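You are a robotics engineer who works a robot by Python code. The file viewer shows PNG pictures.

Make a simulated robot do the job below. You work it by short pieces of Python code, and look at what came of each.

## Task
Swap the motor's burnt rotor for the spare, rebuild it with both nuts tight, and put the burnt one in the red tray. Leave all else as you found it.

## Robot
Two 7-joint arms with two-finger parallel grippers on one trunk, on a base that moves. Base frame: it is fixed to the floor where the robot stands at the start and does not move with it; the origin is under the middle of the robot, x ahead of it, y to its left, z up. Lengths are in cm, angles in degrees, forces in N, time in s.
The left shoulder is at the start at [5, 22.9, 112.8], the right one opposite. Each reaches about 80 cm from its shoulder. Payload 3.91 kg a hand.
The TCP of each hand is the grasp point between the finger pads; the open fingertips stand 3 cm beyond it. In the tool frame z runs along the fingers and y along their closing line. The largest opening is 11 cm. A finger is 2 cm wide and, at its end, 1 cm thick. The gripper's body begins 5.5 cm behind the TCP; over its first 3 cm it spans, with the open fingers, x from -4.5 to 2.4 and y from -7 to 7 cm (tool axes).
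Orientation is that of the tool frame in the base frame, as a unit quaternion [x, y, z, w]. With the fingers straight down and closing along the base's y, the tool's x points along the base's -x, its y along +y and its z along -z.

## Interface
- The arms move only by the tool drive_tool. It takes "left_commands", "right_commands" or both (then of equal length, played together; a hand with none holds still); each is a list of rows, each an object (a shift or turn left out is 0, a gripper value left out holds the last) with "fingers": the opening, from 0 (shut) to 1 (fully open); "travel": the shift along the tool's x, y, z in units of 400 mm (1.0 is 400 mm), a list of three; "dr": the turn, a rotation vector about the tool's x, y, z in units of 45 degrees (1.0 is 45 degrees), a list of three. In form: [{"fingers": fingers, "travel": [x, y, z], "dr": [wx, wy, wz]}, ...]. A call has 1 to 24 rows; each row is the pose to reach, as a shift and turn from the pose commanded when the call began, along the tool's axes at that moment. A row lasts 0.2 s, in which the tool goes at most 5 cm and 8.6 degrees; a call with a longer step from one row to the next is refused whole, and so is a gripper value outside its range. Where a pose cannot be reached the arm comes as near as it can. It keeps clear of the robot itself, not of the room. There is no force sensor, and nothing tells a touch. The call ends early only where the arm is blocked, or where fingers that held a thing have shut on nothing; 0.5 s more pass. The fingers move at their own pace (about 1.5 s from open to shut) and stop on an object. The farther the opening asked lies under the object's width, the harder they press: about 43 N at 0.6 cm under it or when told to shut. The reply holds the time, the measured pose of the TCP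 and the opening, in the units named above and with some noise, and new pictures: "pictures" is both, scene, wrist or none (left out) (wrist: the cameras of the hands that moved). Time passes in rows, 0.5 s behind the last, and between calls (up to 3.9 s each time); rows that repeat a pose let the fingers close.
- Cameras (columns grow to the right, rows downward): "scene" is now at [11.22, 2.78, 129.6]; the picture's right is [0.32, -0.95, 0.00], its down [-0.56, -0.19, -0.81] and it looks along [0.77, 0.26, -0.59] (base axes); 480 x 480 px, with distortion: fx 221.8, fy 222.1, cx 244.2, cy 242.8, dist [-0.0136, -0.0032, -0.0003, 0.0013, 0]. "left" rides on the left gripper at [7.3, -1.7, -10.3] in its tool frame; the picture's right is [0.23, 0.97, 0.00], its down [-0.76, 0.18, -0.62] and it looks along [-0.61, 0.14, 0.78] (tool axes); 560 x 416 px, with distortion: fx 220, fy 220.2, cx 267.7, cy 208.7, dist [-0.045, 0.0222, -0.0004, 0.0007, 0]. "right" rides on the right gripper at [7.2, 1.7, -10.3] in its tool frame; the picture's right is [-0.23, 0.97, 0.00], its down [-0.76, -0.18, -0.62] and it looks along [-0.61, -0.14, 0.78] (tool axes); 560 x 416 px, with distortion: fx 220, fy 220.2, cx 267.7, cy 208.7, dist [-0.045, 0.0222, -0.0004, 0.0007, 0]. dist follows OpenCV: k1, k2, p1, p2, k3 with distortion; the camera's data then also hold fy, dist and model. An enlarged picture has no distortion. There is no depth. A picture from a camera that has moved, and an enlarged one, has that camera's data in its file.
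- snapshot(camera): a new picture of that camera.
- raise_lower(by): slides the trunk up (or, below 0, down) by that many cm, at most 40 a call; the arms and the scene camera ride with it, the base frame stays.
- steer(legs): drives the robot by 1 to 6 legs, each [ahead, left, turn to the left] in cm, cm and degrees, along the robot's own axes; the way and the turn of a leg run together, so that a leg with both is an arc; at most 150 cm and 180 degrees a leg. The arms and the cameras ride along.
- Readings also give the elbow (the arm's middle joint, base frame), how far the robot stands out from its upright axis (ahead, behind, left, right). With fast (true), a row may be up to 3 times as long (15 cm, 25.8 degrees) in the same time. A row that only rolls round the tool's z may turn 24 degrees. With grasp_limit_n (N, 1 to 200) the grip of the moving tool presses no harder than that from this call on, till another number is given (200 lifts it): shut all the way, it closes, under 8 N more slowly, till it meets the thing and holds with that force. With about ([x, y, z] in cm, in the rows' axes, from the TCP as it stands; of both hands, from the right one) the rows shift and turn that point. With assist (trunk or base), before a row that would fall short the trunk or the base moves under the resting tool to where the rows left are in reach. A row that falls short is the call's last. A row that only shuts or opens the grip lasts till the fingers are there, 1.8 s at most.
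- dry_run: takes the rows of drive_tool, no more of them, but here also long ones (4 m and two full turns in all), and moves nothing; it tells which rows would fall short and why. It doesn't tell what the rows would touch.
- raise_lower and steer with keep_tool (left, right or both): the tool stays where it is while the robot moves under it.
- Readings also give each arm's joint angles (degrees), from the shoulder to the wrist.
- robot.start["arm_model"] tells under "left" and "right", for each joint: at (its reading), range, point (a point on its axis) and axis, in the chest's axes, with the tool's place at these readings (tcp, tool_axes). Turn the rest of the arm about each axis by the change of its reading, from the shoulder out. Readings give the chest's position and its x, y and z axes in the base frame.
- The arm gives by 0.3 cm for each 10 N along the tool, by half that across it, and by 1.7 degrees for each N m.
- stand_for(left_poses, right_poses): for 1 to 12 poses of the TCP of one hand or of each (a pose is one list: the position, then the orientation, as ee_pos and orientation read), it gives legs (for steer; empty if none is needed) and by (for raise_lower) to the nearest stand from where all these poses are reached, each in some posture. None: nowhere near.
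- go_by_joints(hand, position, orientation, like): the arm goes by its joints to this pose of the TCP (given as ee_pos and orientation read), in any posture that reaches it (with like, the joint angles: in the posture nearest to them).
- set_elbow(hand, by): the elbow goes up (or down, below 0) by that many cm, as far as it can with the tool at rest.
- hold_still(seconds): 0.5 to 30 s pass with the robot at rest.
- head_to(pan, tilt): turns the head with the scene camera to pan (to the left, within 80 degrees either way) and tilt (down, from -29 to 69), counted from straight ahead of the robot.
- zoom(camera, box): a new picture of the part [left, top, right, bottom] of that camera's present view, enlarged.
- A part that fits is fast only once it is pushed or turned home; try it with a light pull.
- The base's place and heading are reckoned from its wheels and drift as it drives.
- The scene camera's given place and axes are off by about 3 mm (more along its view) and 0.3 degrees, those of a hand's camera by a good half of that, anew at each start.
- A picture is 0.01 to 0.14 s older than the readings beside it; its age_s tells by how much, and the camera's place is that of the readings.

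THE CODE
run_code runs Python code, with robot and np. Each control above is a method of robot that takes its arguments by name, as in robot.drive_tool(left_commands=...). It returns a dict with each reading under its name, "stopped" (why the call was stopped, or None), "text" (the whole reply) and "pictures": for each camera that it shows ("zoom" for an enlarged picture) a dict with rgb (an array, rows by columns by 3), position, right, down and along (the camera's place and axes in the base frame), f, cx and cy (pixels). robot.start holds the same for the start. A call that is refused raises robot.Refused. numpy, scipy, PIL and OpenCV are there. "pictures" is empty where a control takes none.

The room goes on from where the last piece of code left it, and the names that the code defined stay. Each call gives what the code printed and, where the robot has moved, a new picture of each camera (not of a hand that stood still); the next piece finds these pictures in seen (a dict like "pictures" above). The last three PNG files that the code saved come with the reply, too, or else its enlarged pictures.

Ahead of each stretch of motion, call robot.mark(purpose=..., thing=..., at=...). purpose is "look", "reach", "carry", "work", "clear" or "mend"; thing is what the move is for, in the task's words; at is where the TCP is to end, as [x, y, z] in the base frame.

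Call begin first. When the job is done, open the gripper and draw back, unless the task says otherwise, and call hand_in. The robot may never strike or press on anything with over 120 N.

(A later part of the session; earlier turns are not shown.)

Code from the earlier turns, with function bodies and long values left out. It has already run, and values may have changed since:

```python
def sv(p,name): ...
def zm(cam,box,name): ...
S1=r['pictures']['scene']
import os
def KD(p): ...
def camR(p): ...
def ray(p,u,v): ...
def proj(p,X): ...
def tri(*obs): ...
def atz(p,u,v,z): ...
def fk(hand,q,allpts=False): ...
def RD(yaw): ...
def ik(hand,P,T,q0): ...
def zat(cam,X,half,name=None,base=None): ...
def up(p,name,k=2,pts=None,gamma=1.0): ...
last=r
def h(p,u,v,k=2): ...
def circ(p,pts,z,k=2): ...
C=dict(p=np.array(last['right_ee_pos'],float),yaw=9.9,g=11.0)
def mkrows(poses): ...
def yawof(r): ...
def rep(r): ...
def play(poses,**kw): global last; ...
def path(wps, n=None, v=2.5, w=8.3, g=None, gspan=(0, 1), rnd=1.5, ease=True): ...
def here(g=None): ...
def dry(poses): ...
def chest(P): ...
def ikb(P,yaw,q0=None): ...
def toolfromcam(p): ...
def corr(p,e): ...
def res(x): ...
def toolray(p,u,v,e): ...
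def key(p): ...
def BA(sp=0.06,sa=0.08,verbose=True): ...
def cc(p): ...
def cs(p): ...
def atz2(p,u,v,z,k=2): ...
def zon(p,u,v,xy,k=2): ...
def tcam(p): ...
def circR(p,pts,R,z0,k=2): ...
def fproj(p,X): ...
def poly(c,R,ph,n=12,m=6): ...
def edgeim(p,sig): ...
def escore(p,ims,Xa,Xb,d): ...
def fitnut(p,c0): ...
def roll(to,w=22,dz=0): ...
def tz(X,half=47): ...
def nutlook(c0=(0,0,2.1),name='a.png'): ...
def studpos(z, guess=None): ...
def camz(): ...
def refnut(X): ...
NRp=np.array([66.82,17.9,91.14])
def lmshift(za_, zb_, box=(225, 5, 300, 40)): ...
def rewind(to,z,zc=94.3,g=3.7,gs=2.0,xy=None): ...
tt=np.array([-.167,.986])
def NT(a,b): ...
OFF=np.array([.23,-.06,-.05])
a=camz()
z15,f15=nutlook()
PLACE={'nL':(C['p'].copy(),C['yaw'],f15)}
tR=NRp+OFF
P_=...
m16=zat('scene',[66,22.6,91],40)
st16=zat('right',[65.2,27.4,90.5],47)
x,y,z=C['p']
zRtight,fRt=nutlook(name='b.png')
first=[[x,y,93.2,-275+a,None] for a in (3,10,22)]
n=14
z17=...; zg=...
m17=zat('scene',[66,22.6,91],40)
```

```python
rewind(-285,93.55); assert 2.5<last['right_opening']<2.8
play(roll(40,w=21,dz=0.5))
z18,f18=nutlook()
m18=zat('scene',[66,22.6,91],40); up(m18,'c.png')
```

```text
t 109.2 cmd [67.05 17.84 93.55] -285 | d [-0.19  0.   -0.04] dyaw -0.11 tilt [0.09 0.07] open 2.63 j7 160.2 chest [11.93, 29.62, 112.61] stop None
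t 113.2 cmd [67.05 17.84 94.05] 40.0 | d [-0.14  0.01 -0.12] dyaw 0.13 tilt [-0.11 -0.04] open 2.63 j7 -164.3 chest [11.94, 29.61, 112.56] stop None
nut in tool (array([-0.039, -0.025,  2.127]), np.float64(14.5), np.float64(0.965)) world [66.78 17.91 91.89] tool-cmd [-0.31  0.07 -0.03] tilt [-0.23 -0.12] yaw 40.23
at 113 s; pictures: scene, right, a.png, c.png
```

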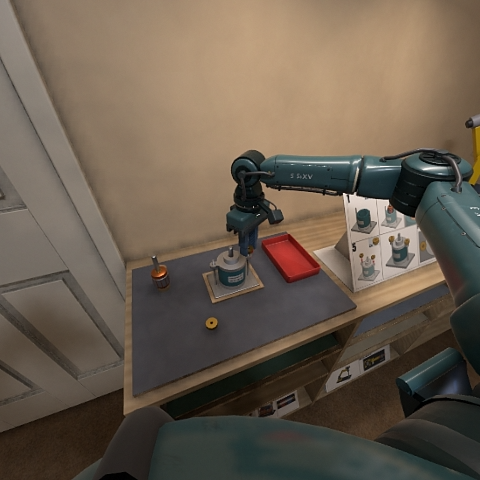

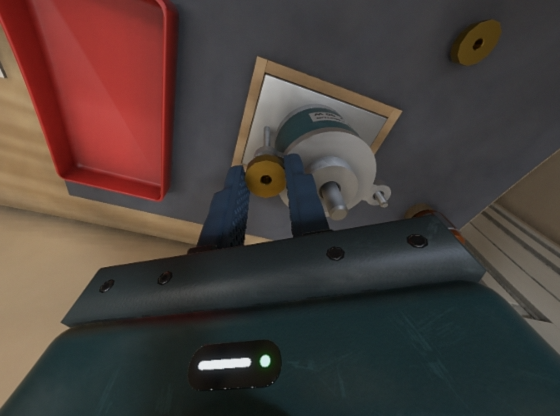

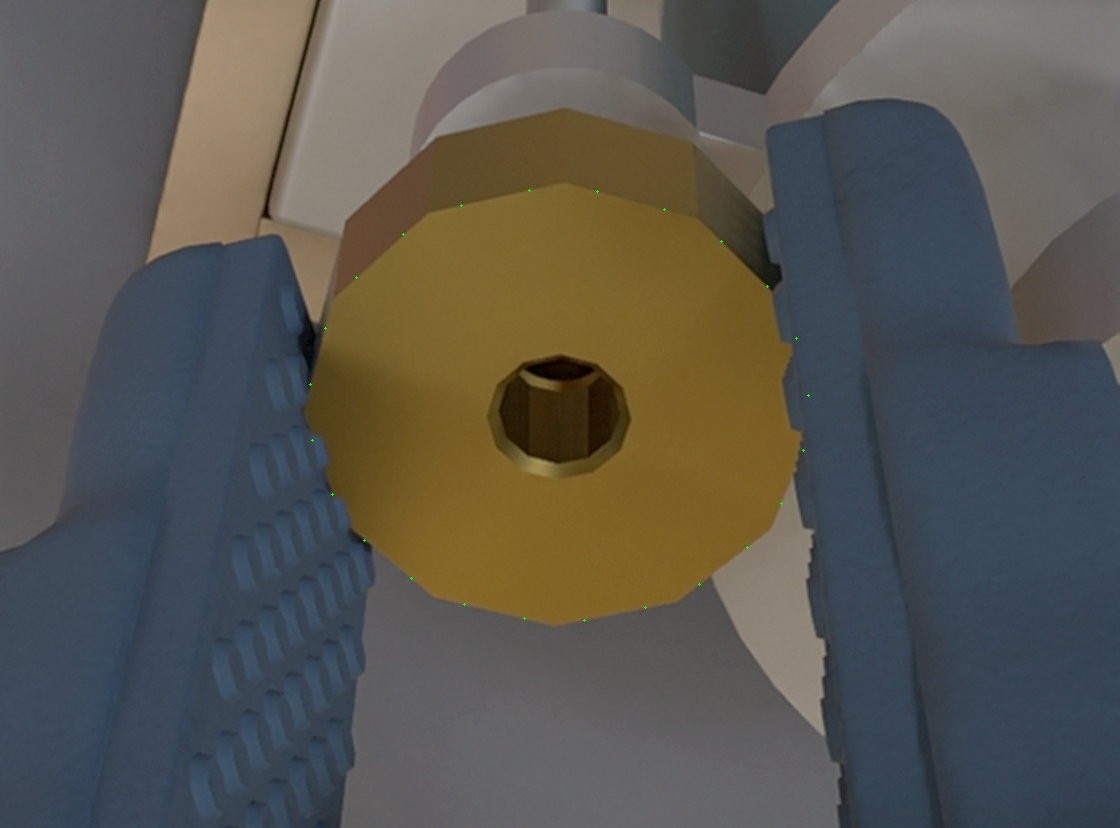

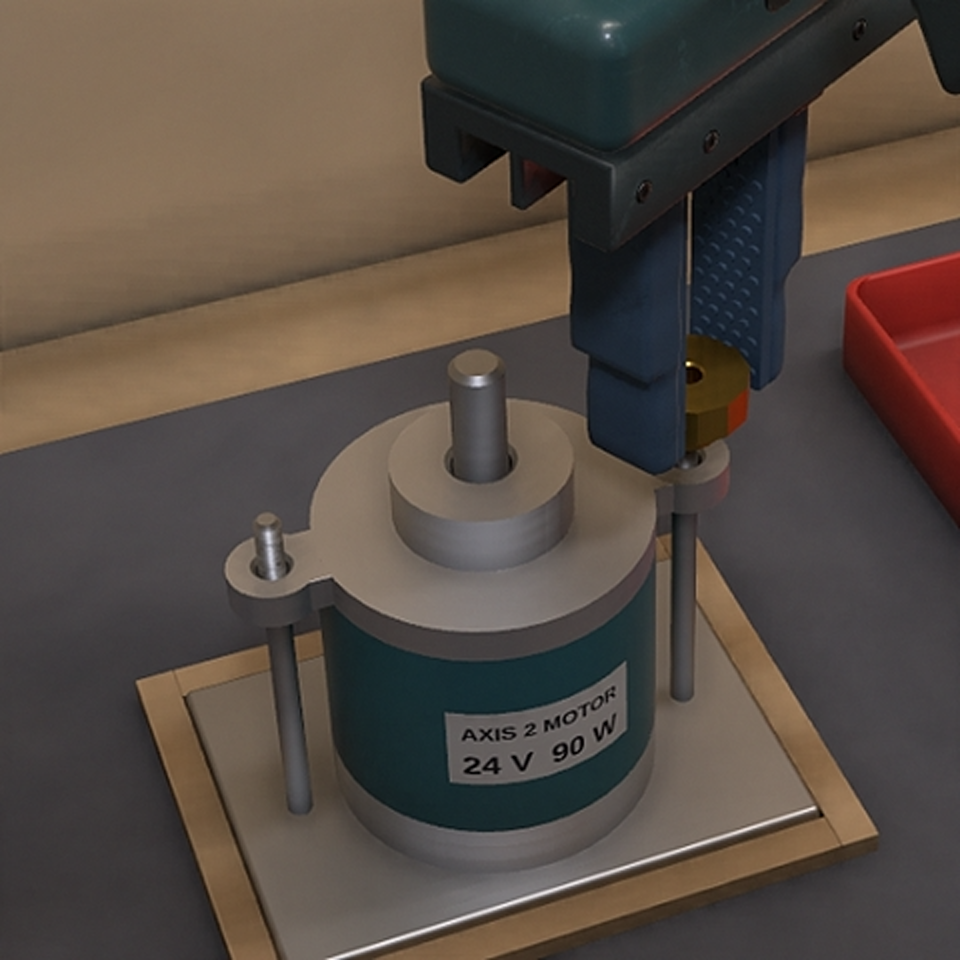

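```python
pR=NT(-11.5,-9)
trayview=cc(robot.snapshot(camera='right')['pictures']['right'])
robot.mark(purpose="carry",thing="right nut",at=[*pR.round(1),84.8])
x,y,z=C['p']
P_=path([(x,y,z+2.6,40),(*NT(-9.5,-8.3),95.5,18),(*pR,91,10),(*pR,85.1,10)],v=1.7,rnd=1.3)
play(P_+[[*pR,84.83,10,None],[*pR,84.72,10,None]])
z19,f19=nutlook(name='b.png')
play([here(4.2)])
z20,f20=nutlook(); PLACE['nR']=(C['p'].copy(),C['yaw'],f20)
print(last['right_elbow'])
```

```text
t 117.2 cmd [56.18 11.84 84.72] 10 | d [-0.11 -0.04  0.19] dyaw 0.1 tilt [0.09 0.24] open 2.63 j7 -123.5 chest [11.94, 29.62, 112.62] stop None
nut in tool (array([-0.029, -0.021,  2.107]), np.float64(14.9), np.float64(1.098)) world [56.04 11.9  82.66] tool-cmd [-0.17  0.07  0.05] tilt [-0.01  0.17] yaw 10.08
t 117.8 cmd [56.18 11.84 84.72] 10 | d [-0.11 -0.04  0.19] dyaw 0.1 tilt [0.09 0.24] open 4.23 j7 -123.5 chest [11.94, 29.62, 112.62] stop None
nut in tool (array([-0.018, -0.008,  2.112]), np.float64(14.8), np.float64(1.163)) world [56.04 11.91 82.65] tool-cmd [-0.16  0.07  0.04] tilt [-0.    0.17] yaw 10.09
[42.76, -13.86, 111.88]
at 118 s; pictures: scene, right, b.png, a.png
```

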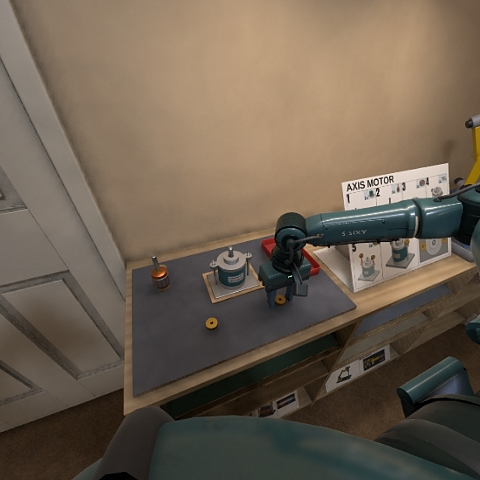

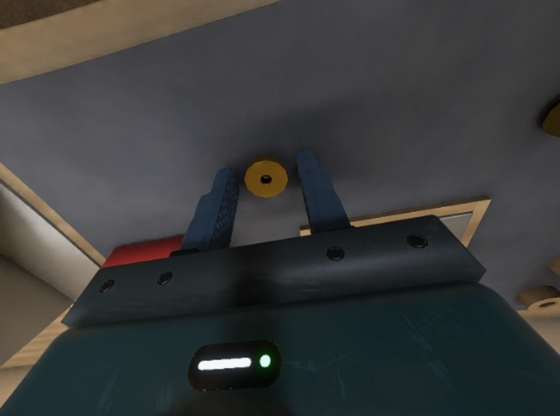

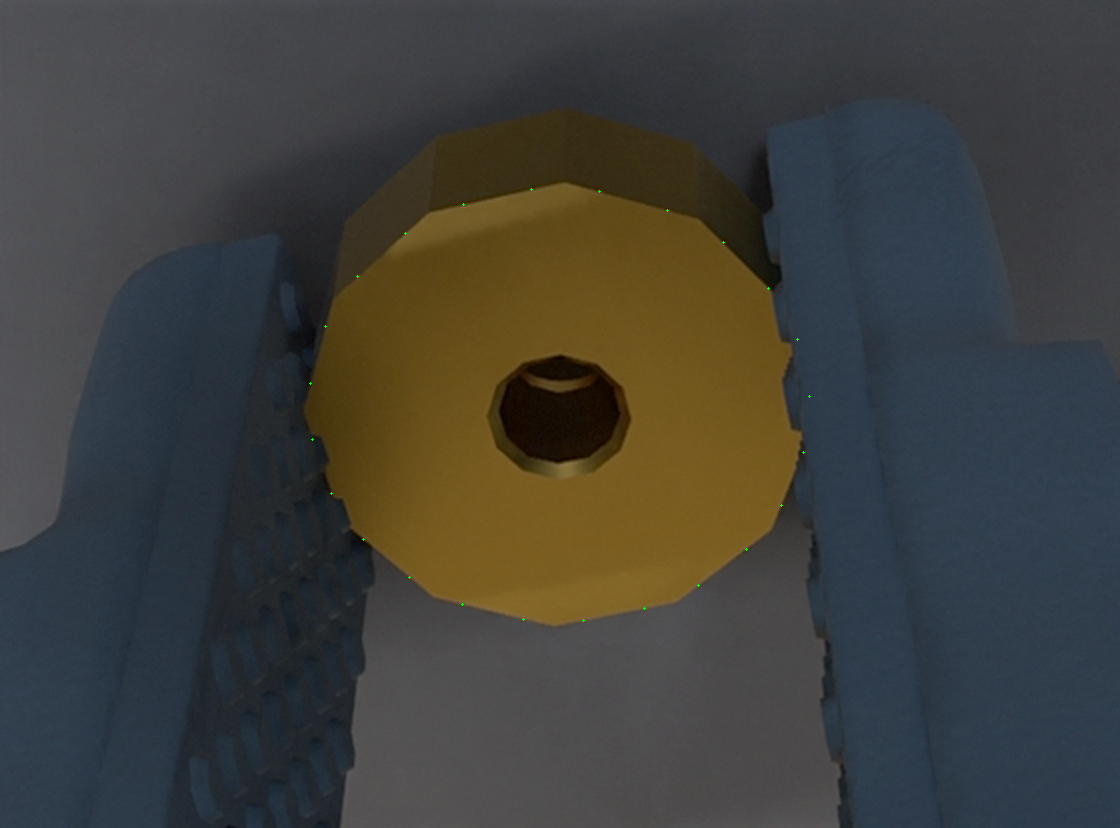

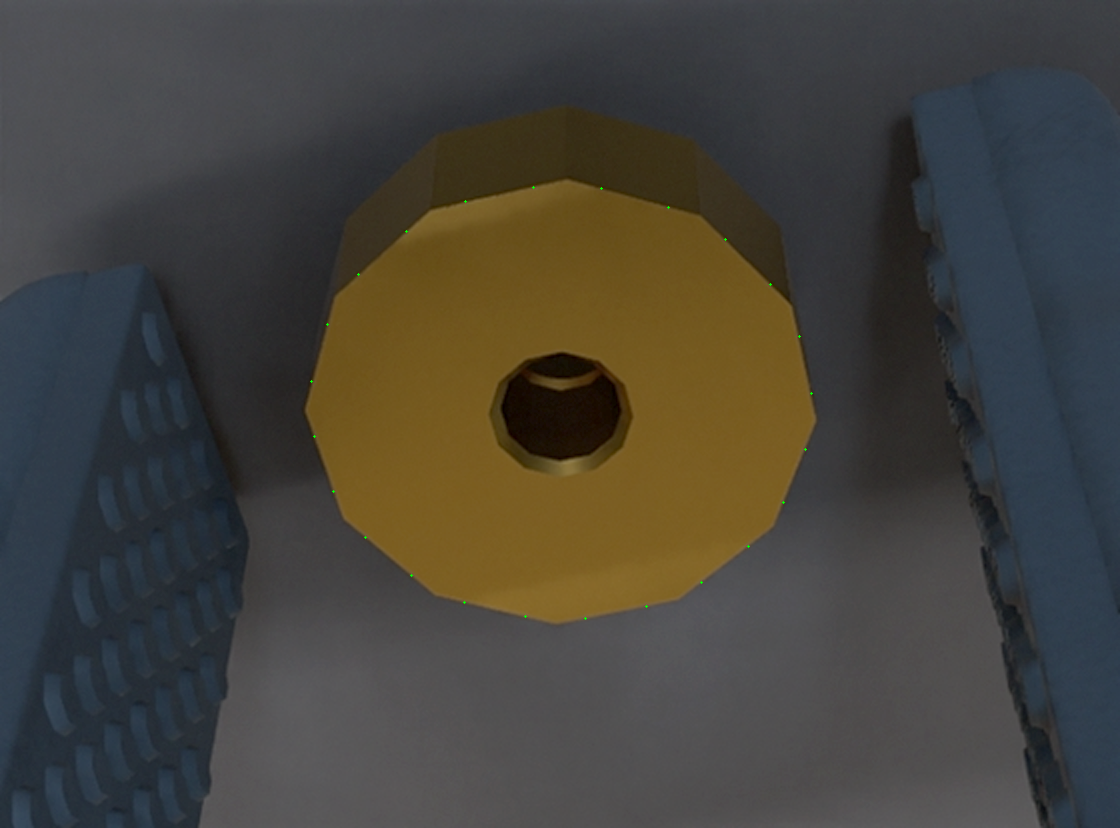

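```python
sh1=zm('scene',[335,155,415,235],'x.png'); up(sh1,'a.png')
sh2=zm('scene',[385,150,465,230],'x.png'); up(sh2,'b.png'); os.remove('x.png')
m20=zat('scene',[66,22.6,89],40); up(m20,'c.png')
Sn=cs(robot.snapshot(camera='scene')['pictures']['scene'])
print('sheet top right',tri((Sn,448,162),(S1,298,176)), 'bottom left',atz(Sn,354,292,80.7))
o,d=ray(Sn,341,181); b=atz(Sn,354,292,80.7); t=((b[:2]-o[:2])@tt)/(d[:2]@tt); print('sheet top left',o+t*d)
print('tray', tri((Sn,261.5,241),(trayview,161,199)),tri((Sn,287,233.5),(trayview,55,177)))
for uv in ((261.5,241),(287,233.5),(320,268),(289,278)): print(atz(Sn,*uv,83.7))
```

```text
sheet top right (array([ 75.55, -48.75, 103.42]), [3.85, 3.85]) bottom left [55.37 -9.67 80.7 ]
sheet top left [ 70.57164958  -7.09527842 106.78570483]
tray (array([78.32, 10.56, 84.47]), [0.09, 0.09]) (array([77.09,  2.43, 87.48]), [0.28, 0.28])
[79.35 10.32 83.7 ]
[81.61  0.4  83.7 ]
[63.37 -2.83 83.7 ]
[61.59  7.41 83.7 ]
at 118 s; pictures: a.png, b.png, c.png
```

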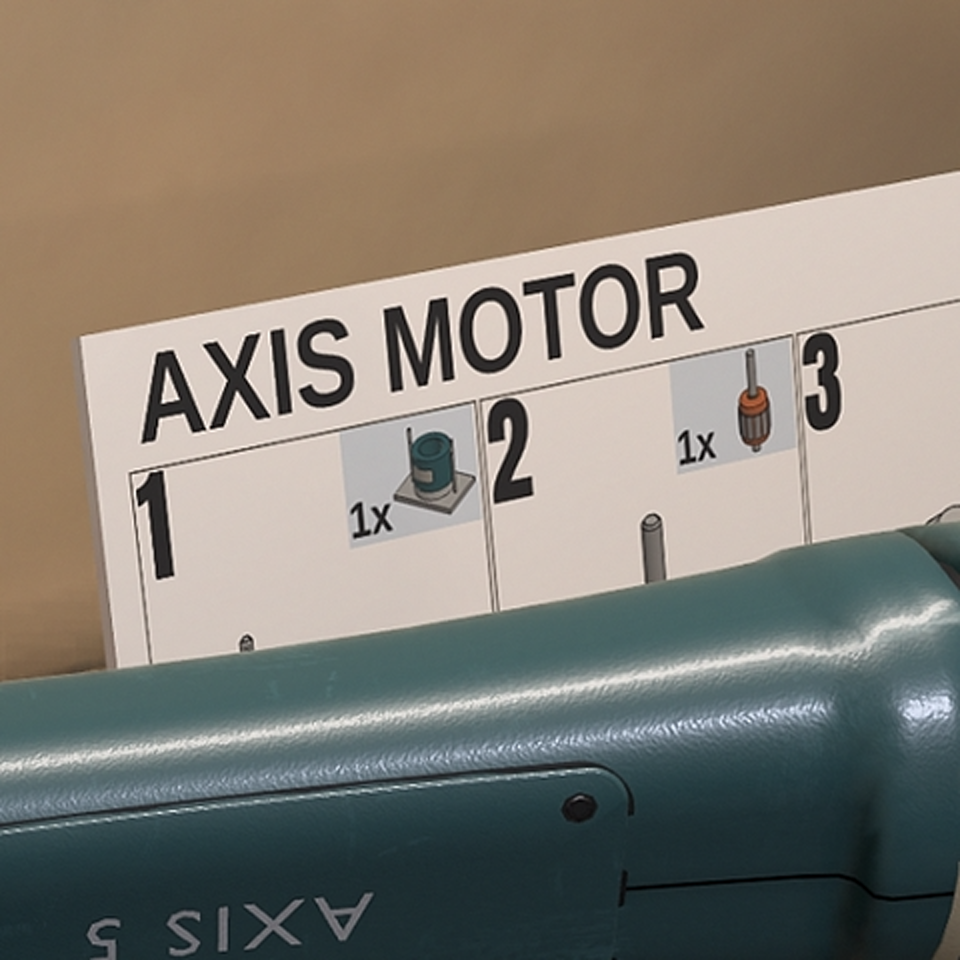

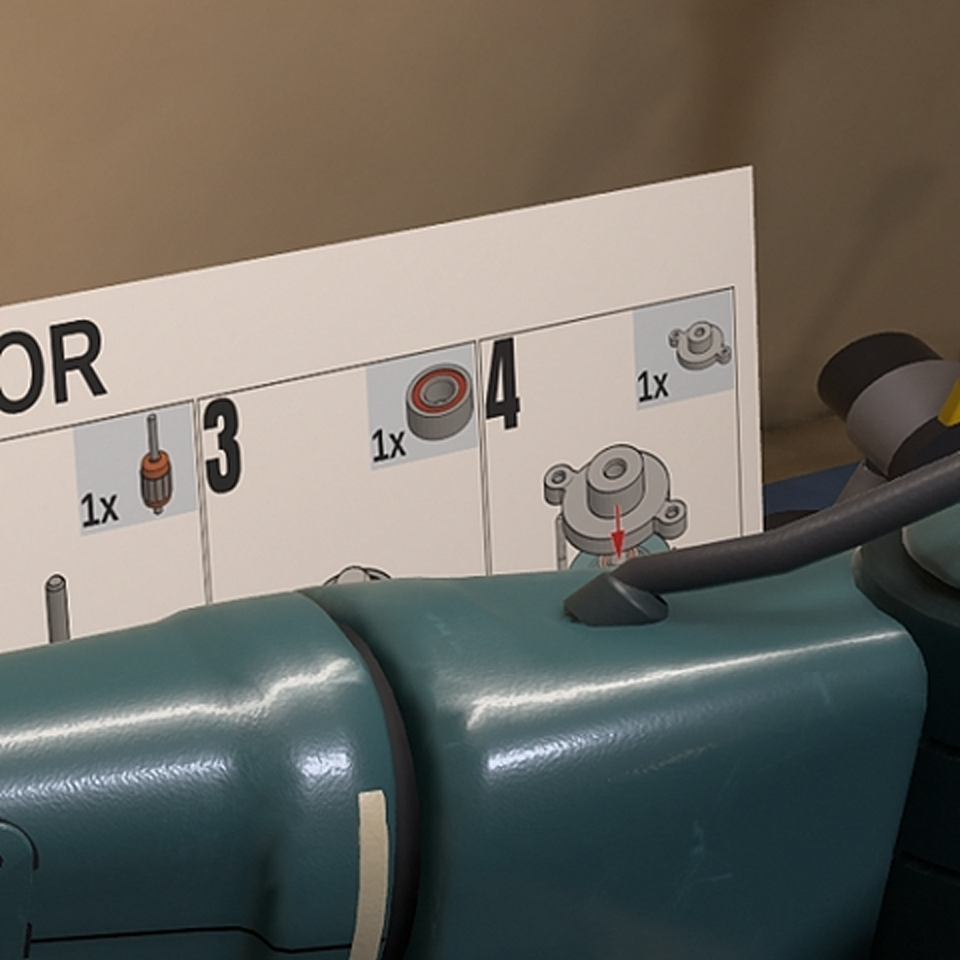

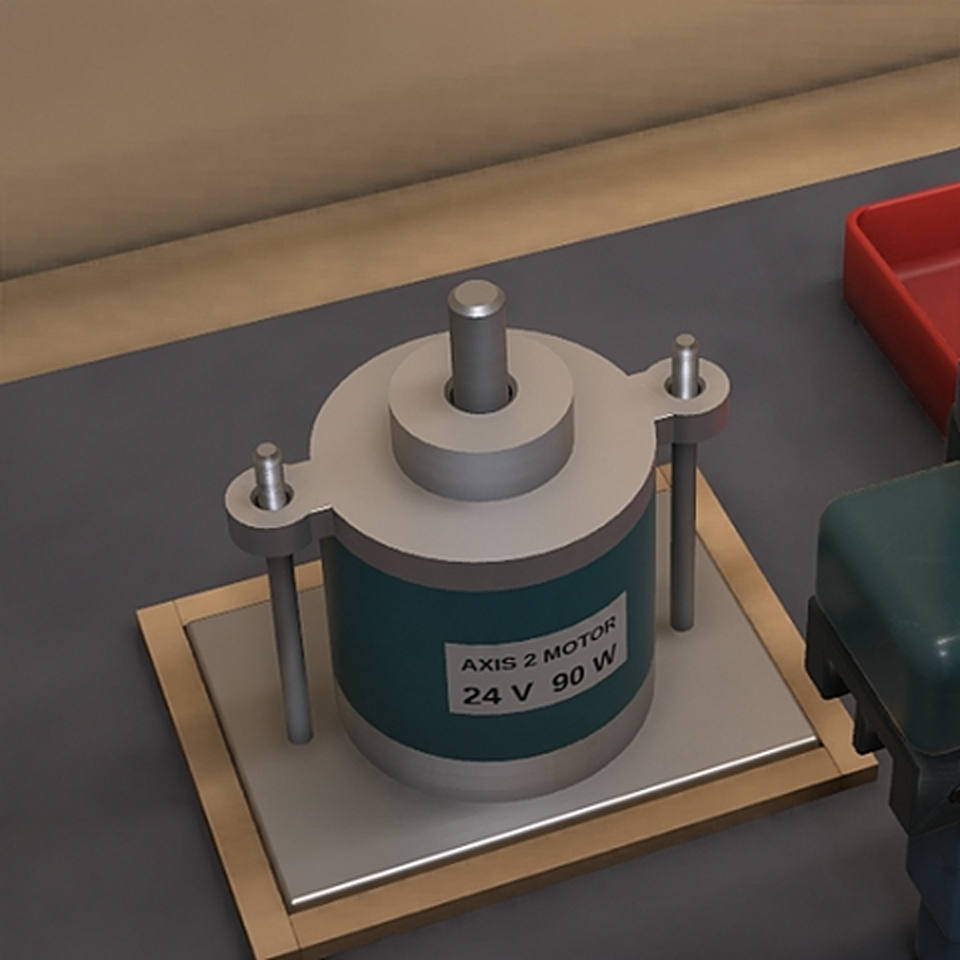

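```python
MC=np.array([66.25,22.59]); Y=9.6
robot.mark(purpose="reach",thing="motor's end cap",at=[66.0,22.6,92.75])
x,y,z=C['p']
play(path([(x,y,90,10),(*NT(-6,-2.5),97.6,Y),(*MC,97.6,Y),(*MC,92.72,Y)],v=1.9,rnd=1.8,g=5.4,gspan=(.15,.6)))
z21=tz([0,0,1.2],70); up(z21,'a.png')
m21=zat('scene',[66,22.6,90],40); up(m21,'c.png')
```

```text
t 121.7 cmd [66.25 22.59 92.72] 9.6 | d [0.03 0.03 0.25] dyaw 0.27 tilt [-0.1  -0.12] open 5.39 j7 -128.8 chest [11.94, 29.61, 112.63] stop None
at 122 s; pictures: scene, right, a.png, c.png
```

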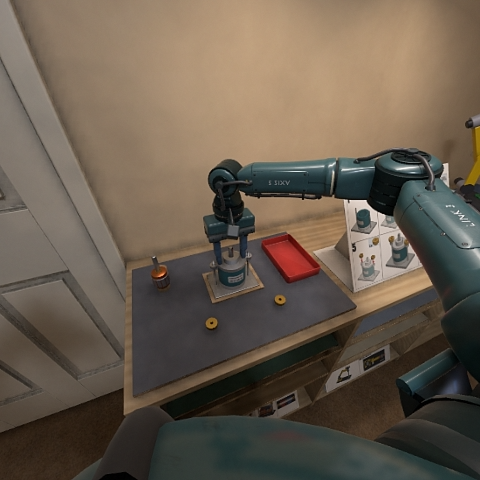

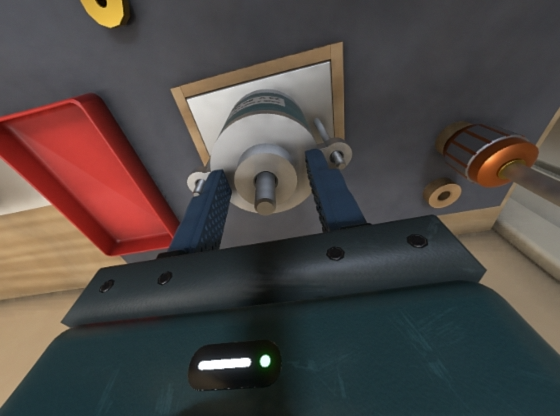

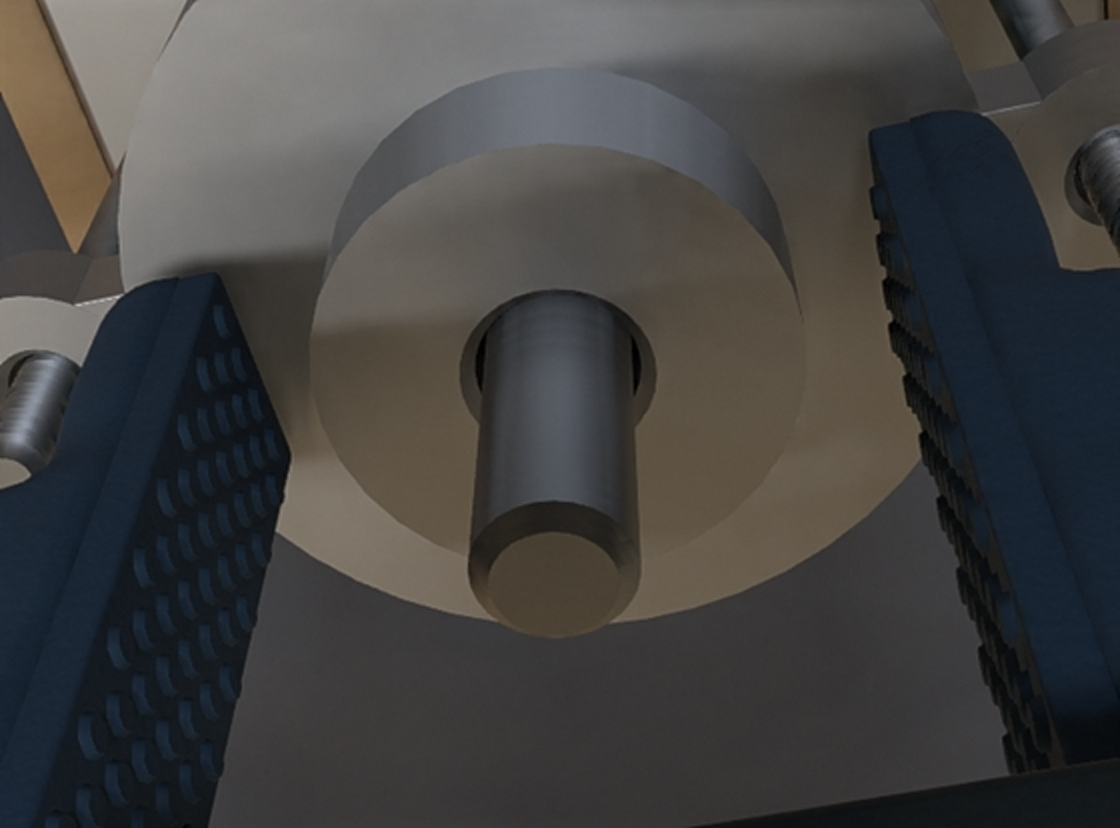

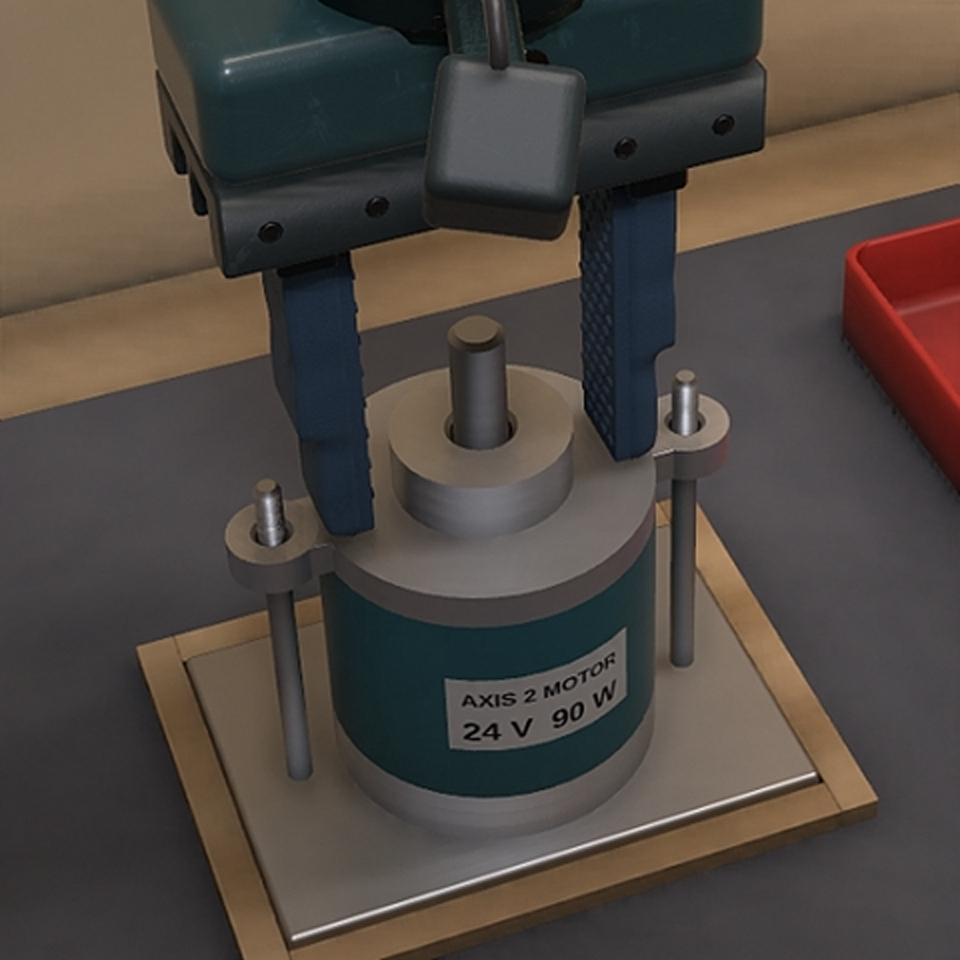

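```python
T=tcam(z21)
hub=circR(T,[(311,350),(340,262),(440,168),(555,143),(700,187),(780,272),(805,360),(770,480),(380,515),(330,440)],2.02,1.8)
shf=circR(T,[(487,583),(555,531),(622,585),(556,637)],.455,-.9)
print(hub[:2],shf[:2])
sp21=zat('right',[67.8,41.8,86],60); up(sp21,'b.png')
tray21=cc(robot.snapshot(camera='right')['pictures']['right'])
d=RD(Y)@np.r_[hub[0][:2],0]; print(d)
x,y,z=C['p']+(d if np.linalg.norm(d)>.05 else 0)
robot.mark(purpose="work",thing="motor's end cap",at=[66.0,22.6,98.7])
play([[x,y,z,Y,4.7],[x,y,z,Y,3.3]])
CAPG=C['p'].copy()
capref=tz([0,0,2.5],100); capref0=tz([0,0,0.5],47); caprefL=tz([0,4.8,2.8],47); caprefR=tz([0,-4.8,2.8],47); capfull=robot.snapshot(camera='right')['pictures']['right']
mcap=zat('scene',[66,22.6,90],40)
play(path([(x,y,z+1.0,Y)],n=5))
z22=tz([0,0,2.5],100); up(z22,'a.png')
m22=zat('scene',[66,22.6,90],40); up(m22,'c.png')
```

```text
(array([-0.061, -0.042,  1.869]), 0.033) (array([ 0.141,  0.005, -1.072]), 0.0)
[ 0.06715005 -0.03123894  0.        ]
t 122.9 cmd [66.32 22.56 92.72] 9.6 | d [-0.02  0.08  0.13] dyaw -0.08 tilt [-0.23 -0.02] open 3.94 j7 -128.8 chest [11.93, 29.62, 112.63] stop None
t 124.2 cmd [66.32 22.56 93.72] 9.6 | d [-0.14  0.04 -0.01] dyaw -0.08 tilt [-0.23 -0.02] open 3.93 j7 -128.8 chest [11.95, 29.61, 112.63] stop None
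at 124 s; pictures: scene, right, b.png, a.png, c.png
```

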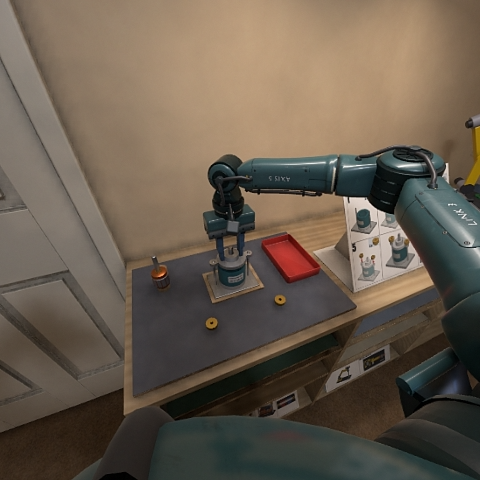

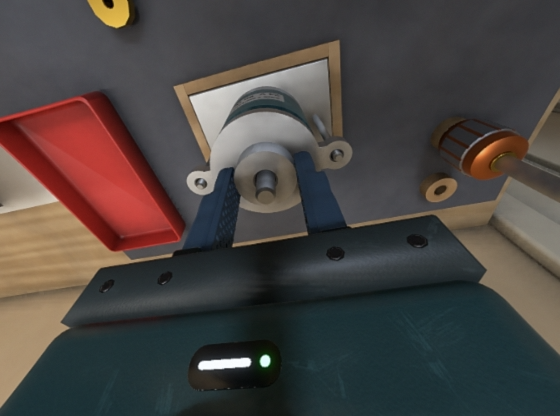

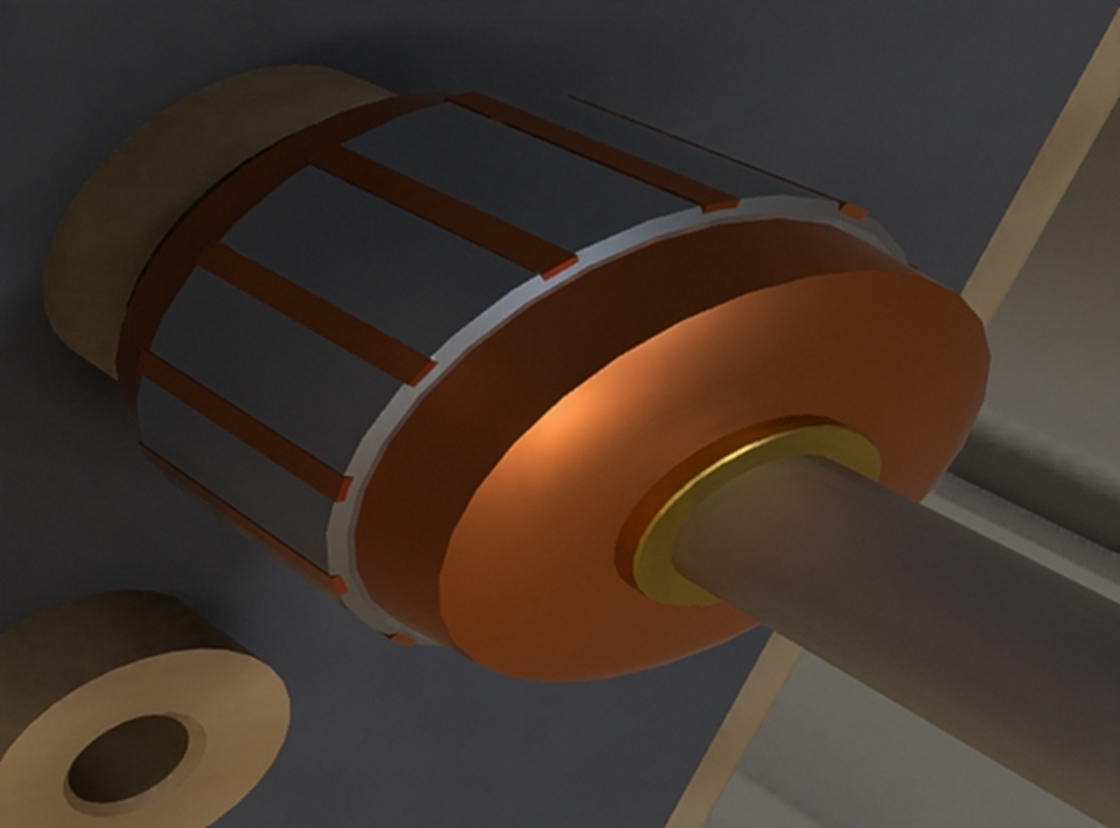

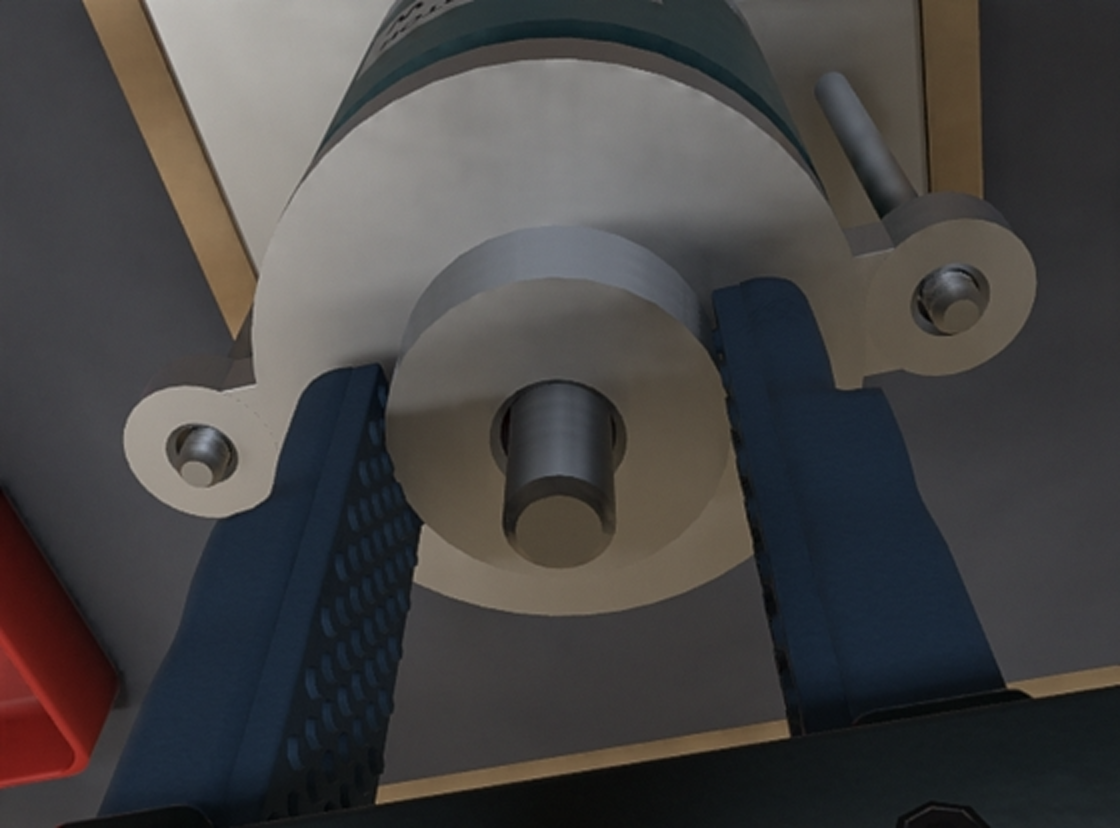

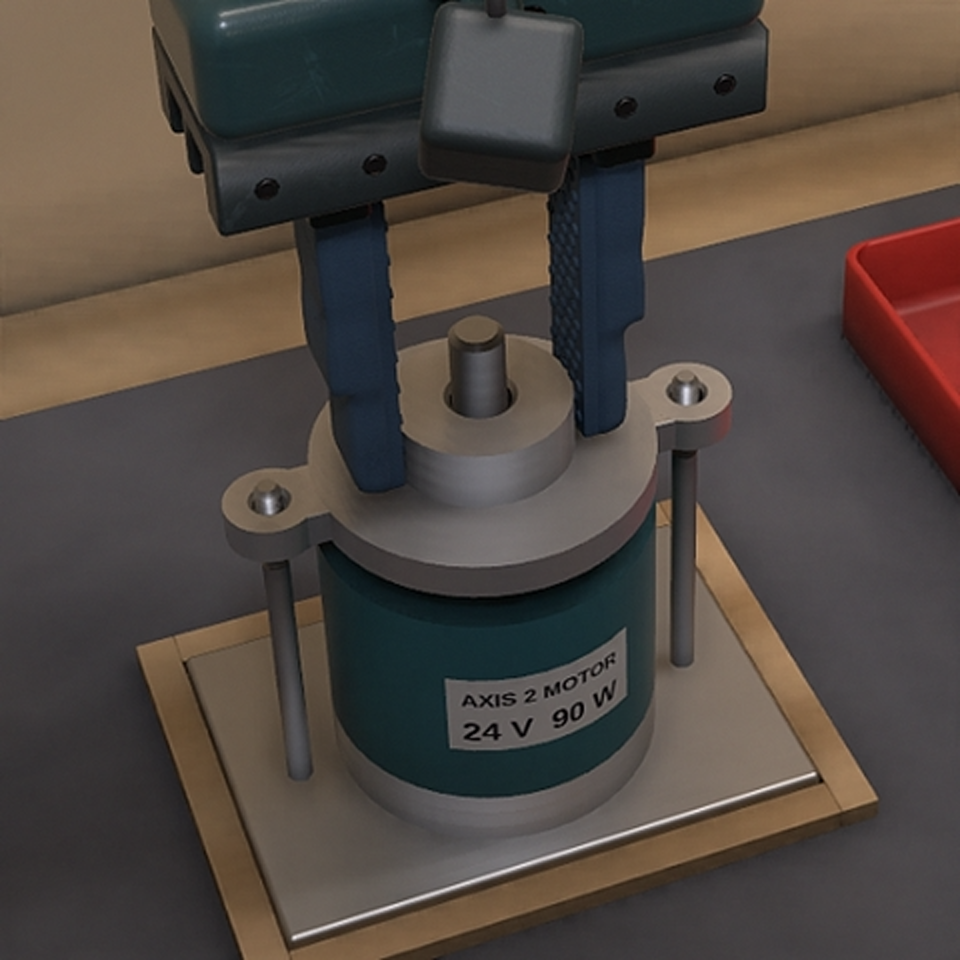

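```python
x,y,z=C['p']
play(path([(x,y,99.2,Y)],n=7))
captop=tz([0,0,4.5],100); up(captop,'a.png'); captopfull=robot.snapshot(camera='right')['pictures']['right']
m23=zat('scene',[66,22.6,91],40); up(m23,'c.png')
c=atz2(cs(m20),480,562,89.5); print('flange bottom',zon(cs(m20),482,591,c))
lf=robot.snapshot(camera='left')['pictures']['left']; print(proj(lf,[66,22.6,95]))
```

```text
t 125.9 cmd [66.32 22.56 99.2 ] 9.6 | d [-0.06 -0.07 -0.06] dyaw -0.08 tilt [-0.23 -0.02] open 3.93 j7 -129.4 chest [11.95, 29.62, 112.63] stop None
flange bottom 88.63503745480305
[[-582.8886683   220.95933671]]
at 126 s; pictures: scene, right, a.png, c.png
```

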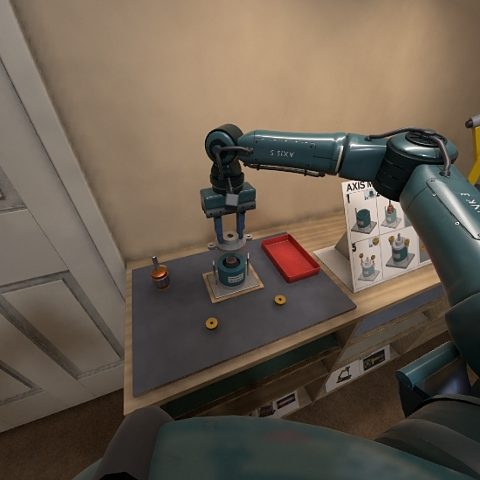

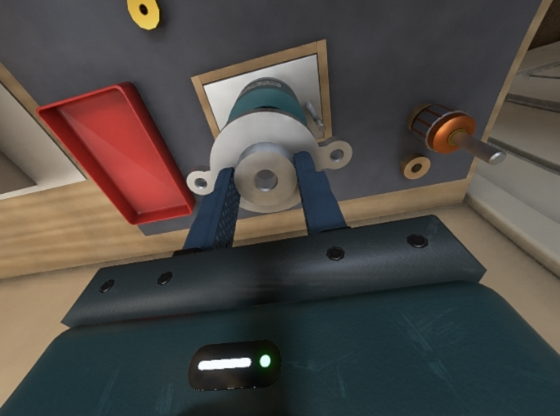

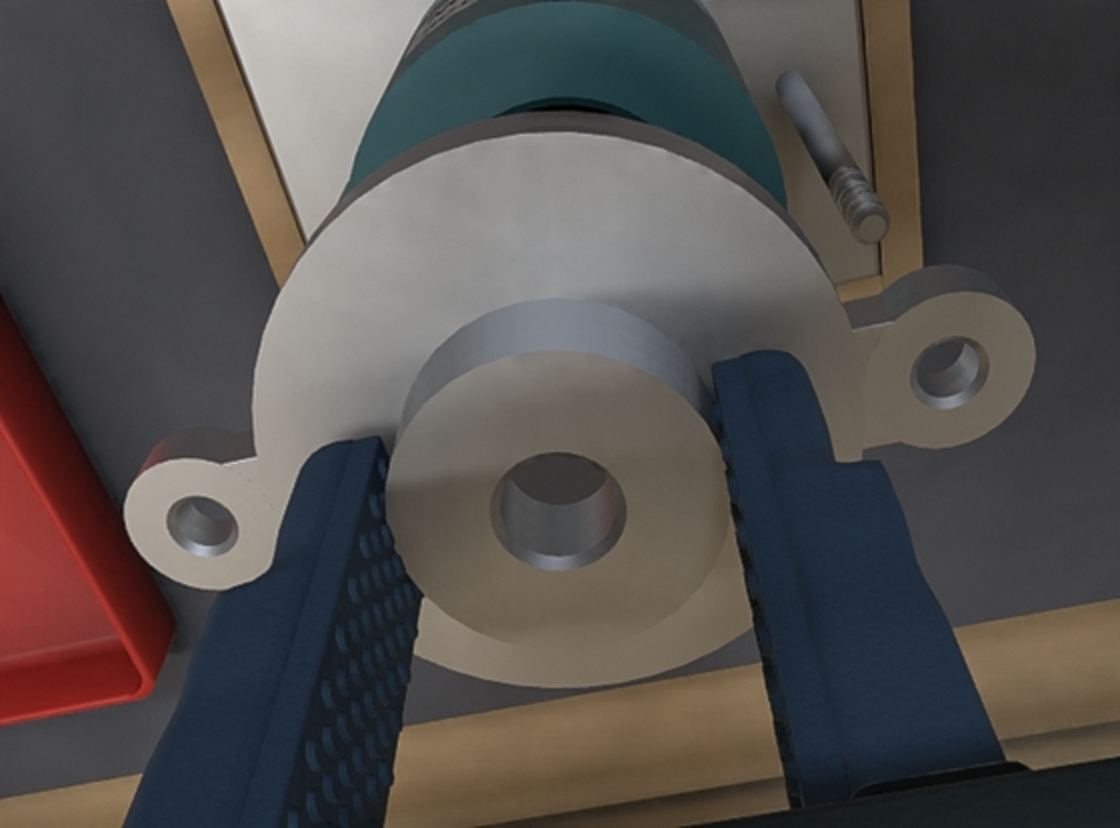

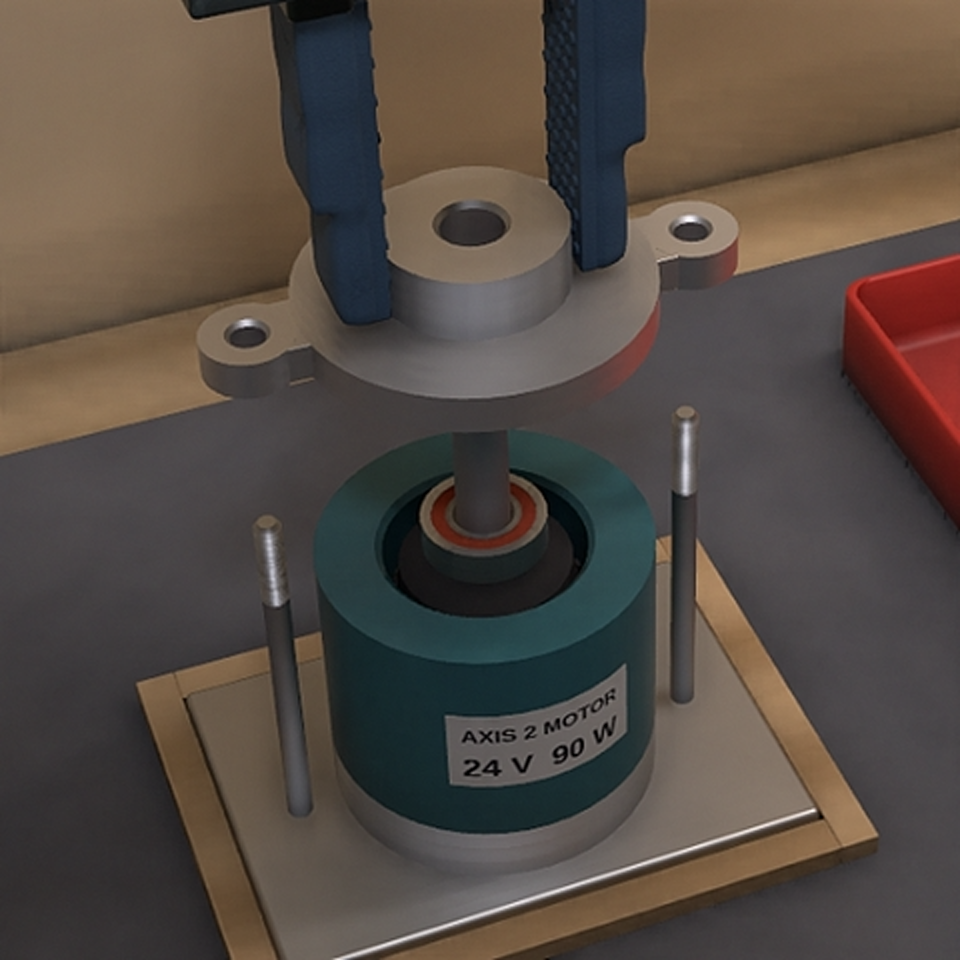

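```python
sp23=zat('right',[67.8,41.8,90.5],47)
pC=NT(-12.5,0)
robot.mark(purpose="carry",thing="motor's end cap",at=[*pC.round(1),85.3])
P_=path([(*NT(-6.5,0),99.2,Y),(*NT(-11,0),95.5,Y),(*pC,90,Y),(*pC,86.1,Y)],v=1.8,rnd=2.0)
play(P_+[[*pC,85.7,Y,None],[*pC,85.4,Y,None],[*pC,85.22,Y,None]])
z24=tz([0,0,2.5],100); print(toolfromcam(z24)[0]-C['p']); up(z24,'a.png')
m24=zat('scene',[*pC,83],40); up(m24,'c.png'); up(sp23,'b.png')
```

```text
t 130.0 cmd [53.69 20.54 85.22] 9.6 | d [-0.   -0.01  0.06] dyaw -0.08 tilt [-0.23 -0.02] open 3.93 j7 -107.6 chest [12.02, 29.6, 112.75] stop None
[-0.10877922 -0.02854456  0.13790793]
at 130 s; pictures: scene, right, a.png, c.png, b.png
```

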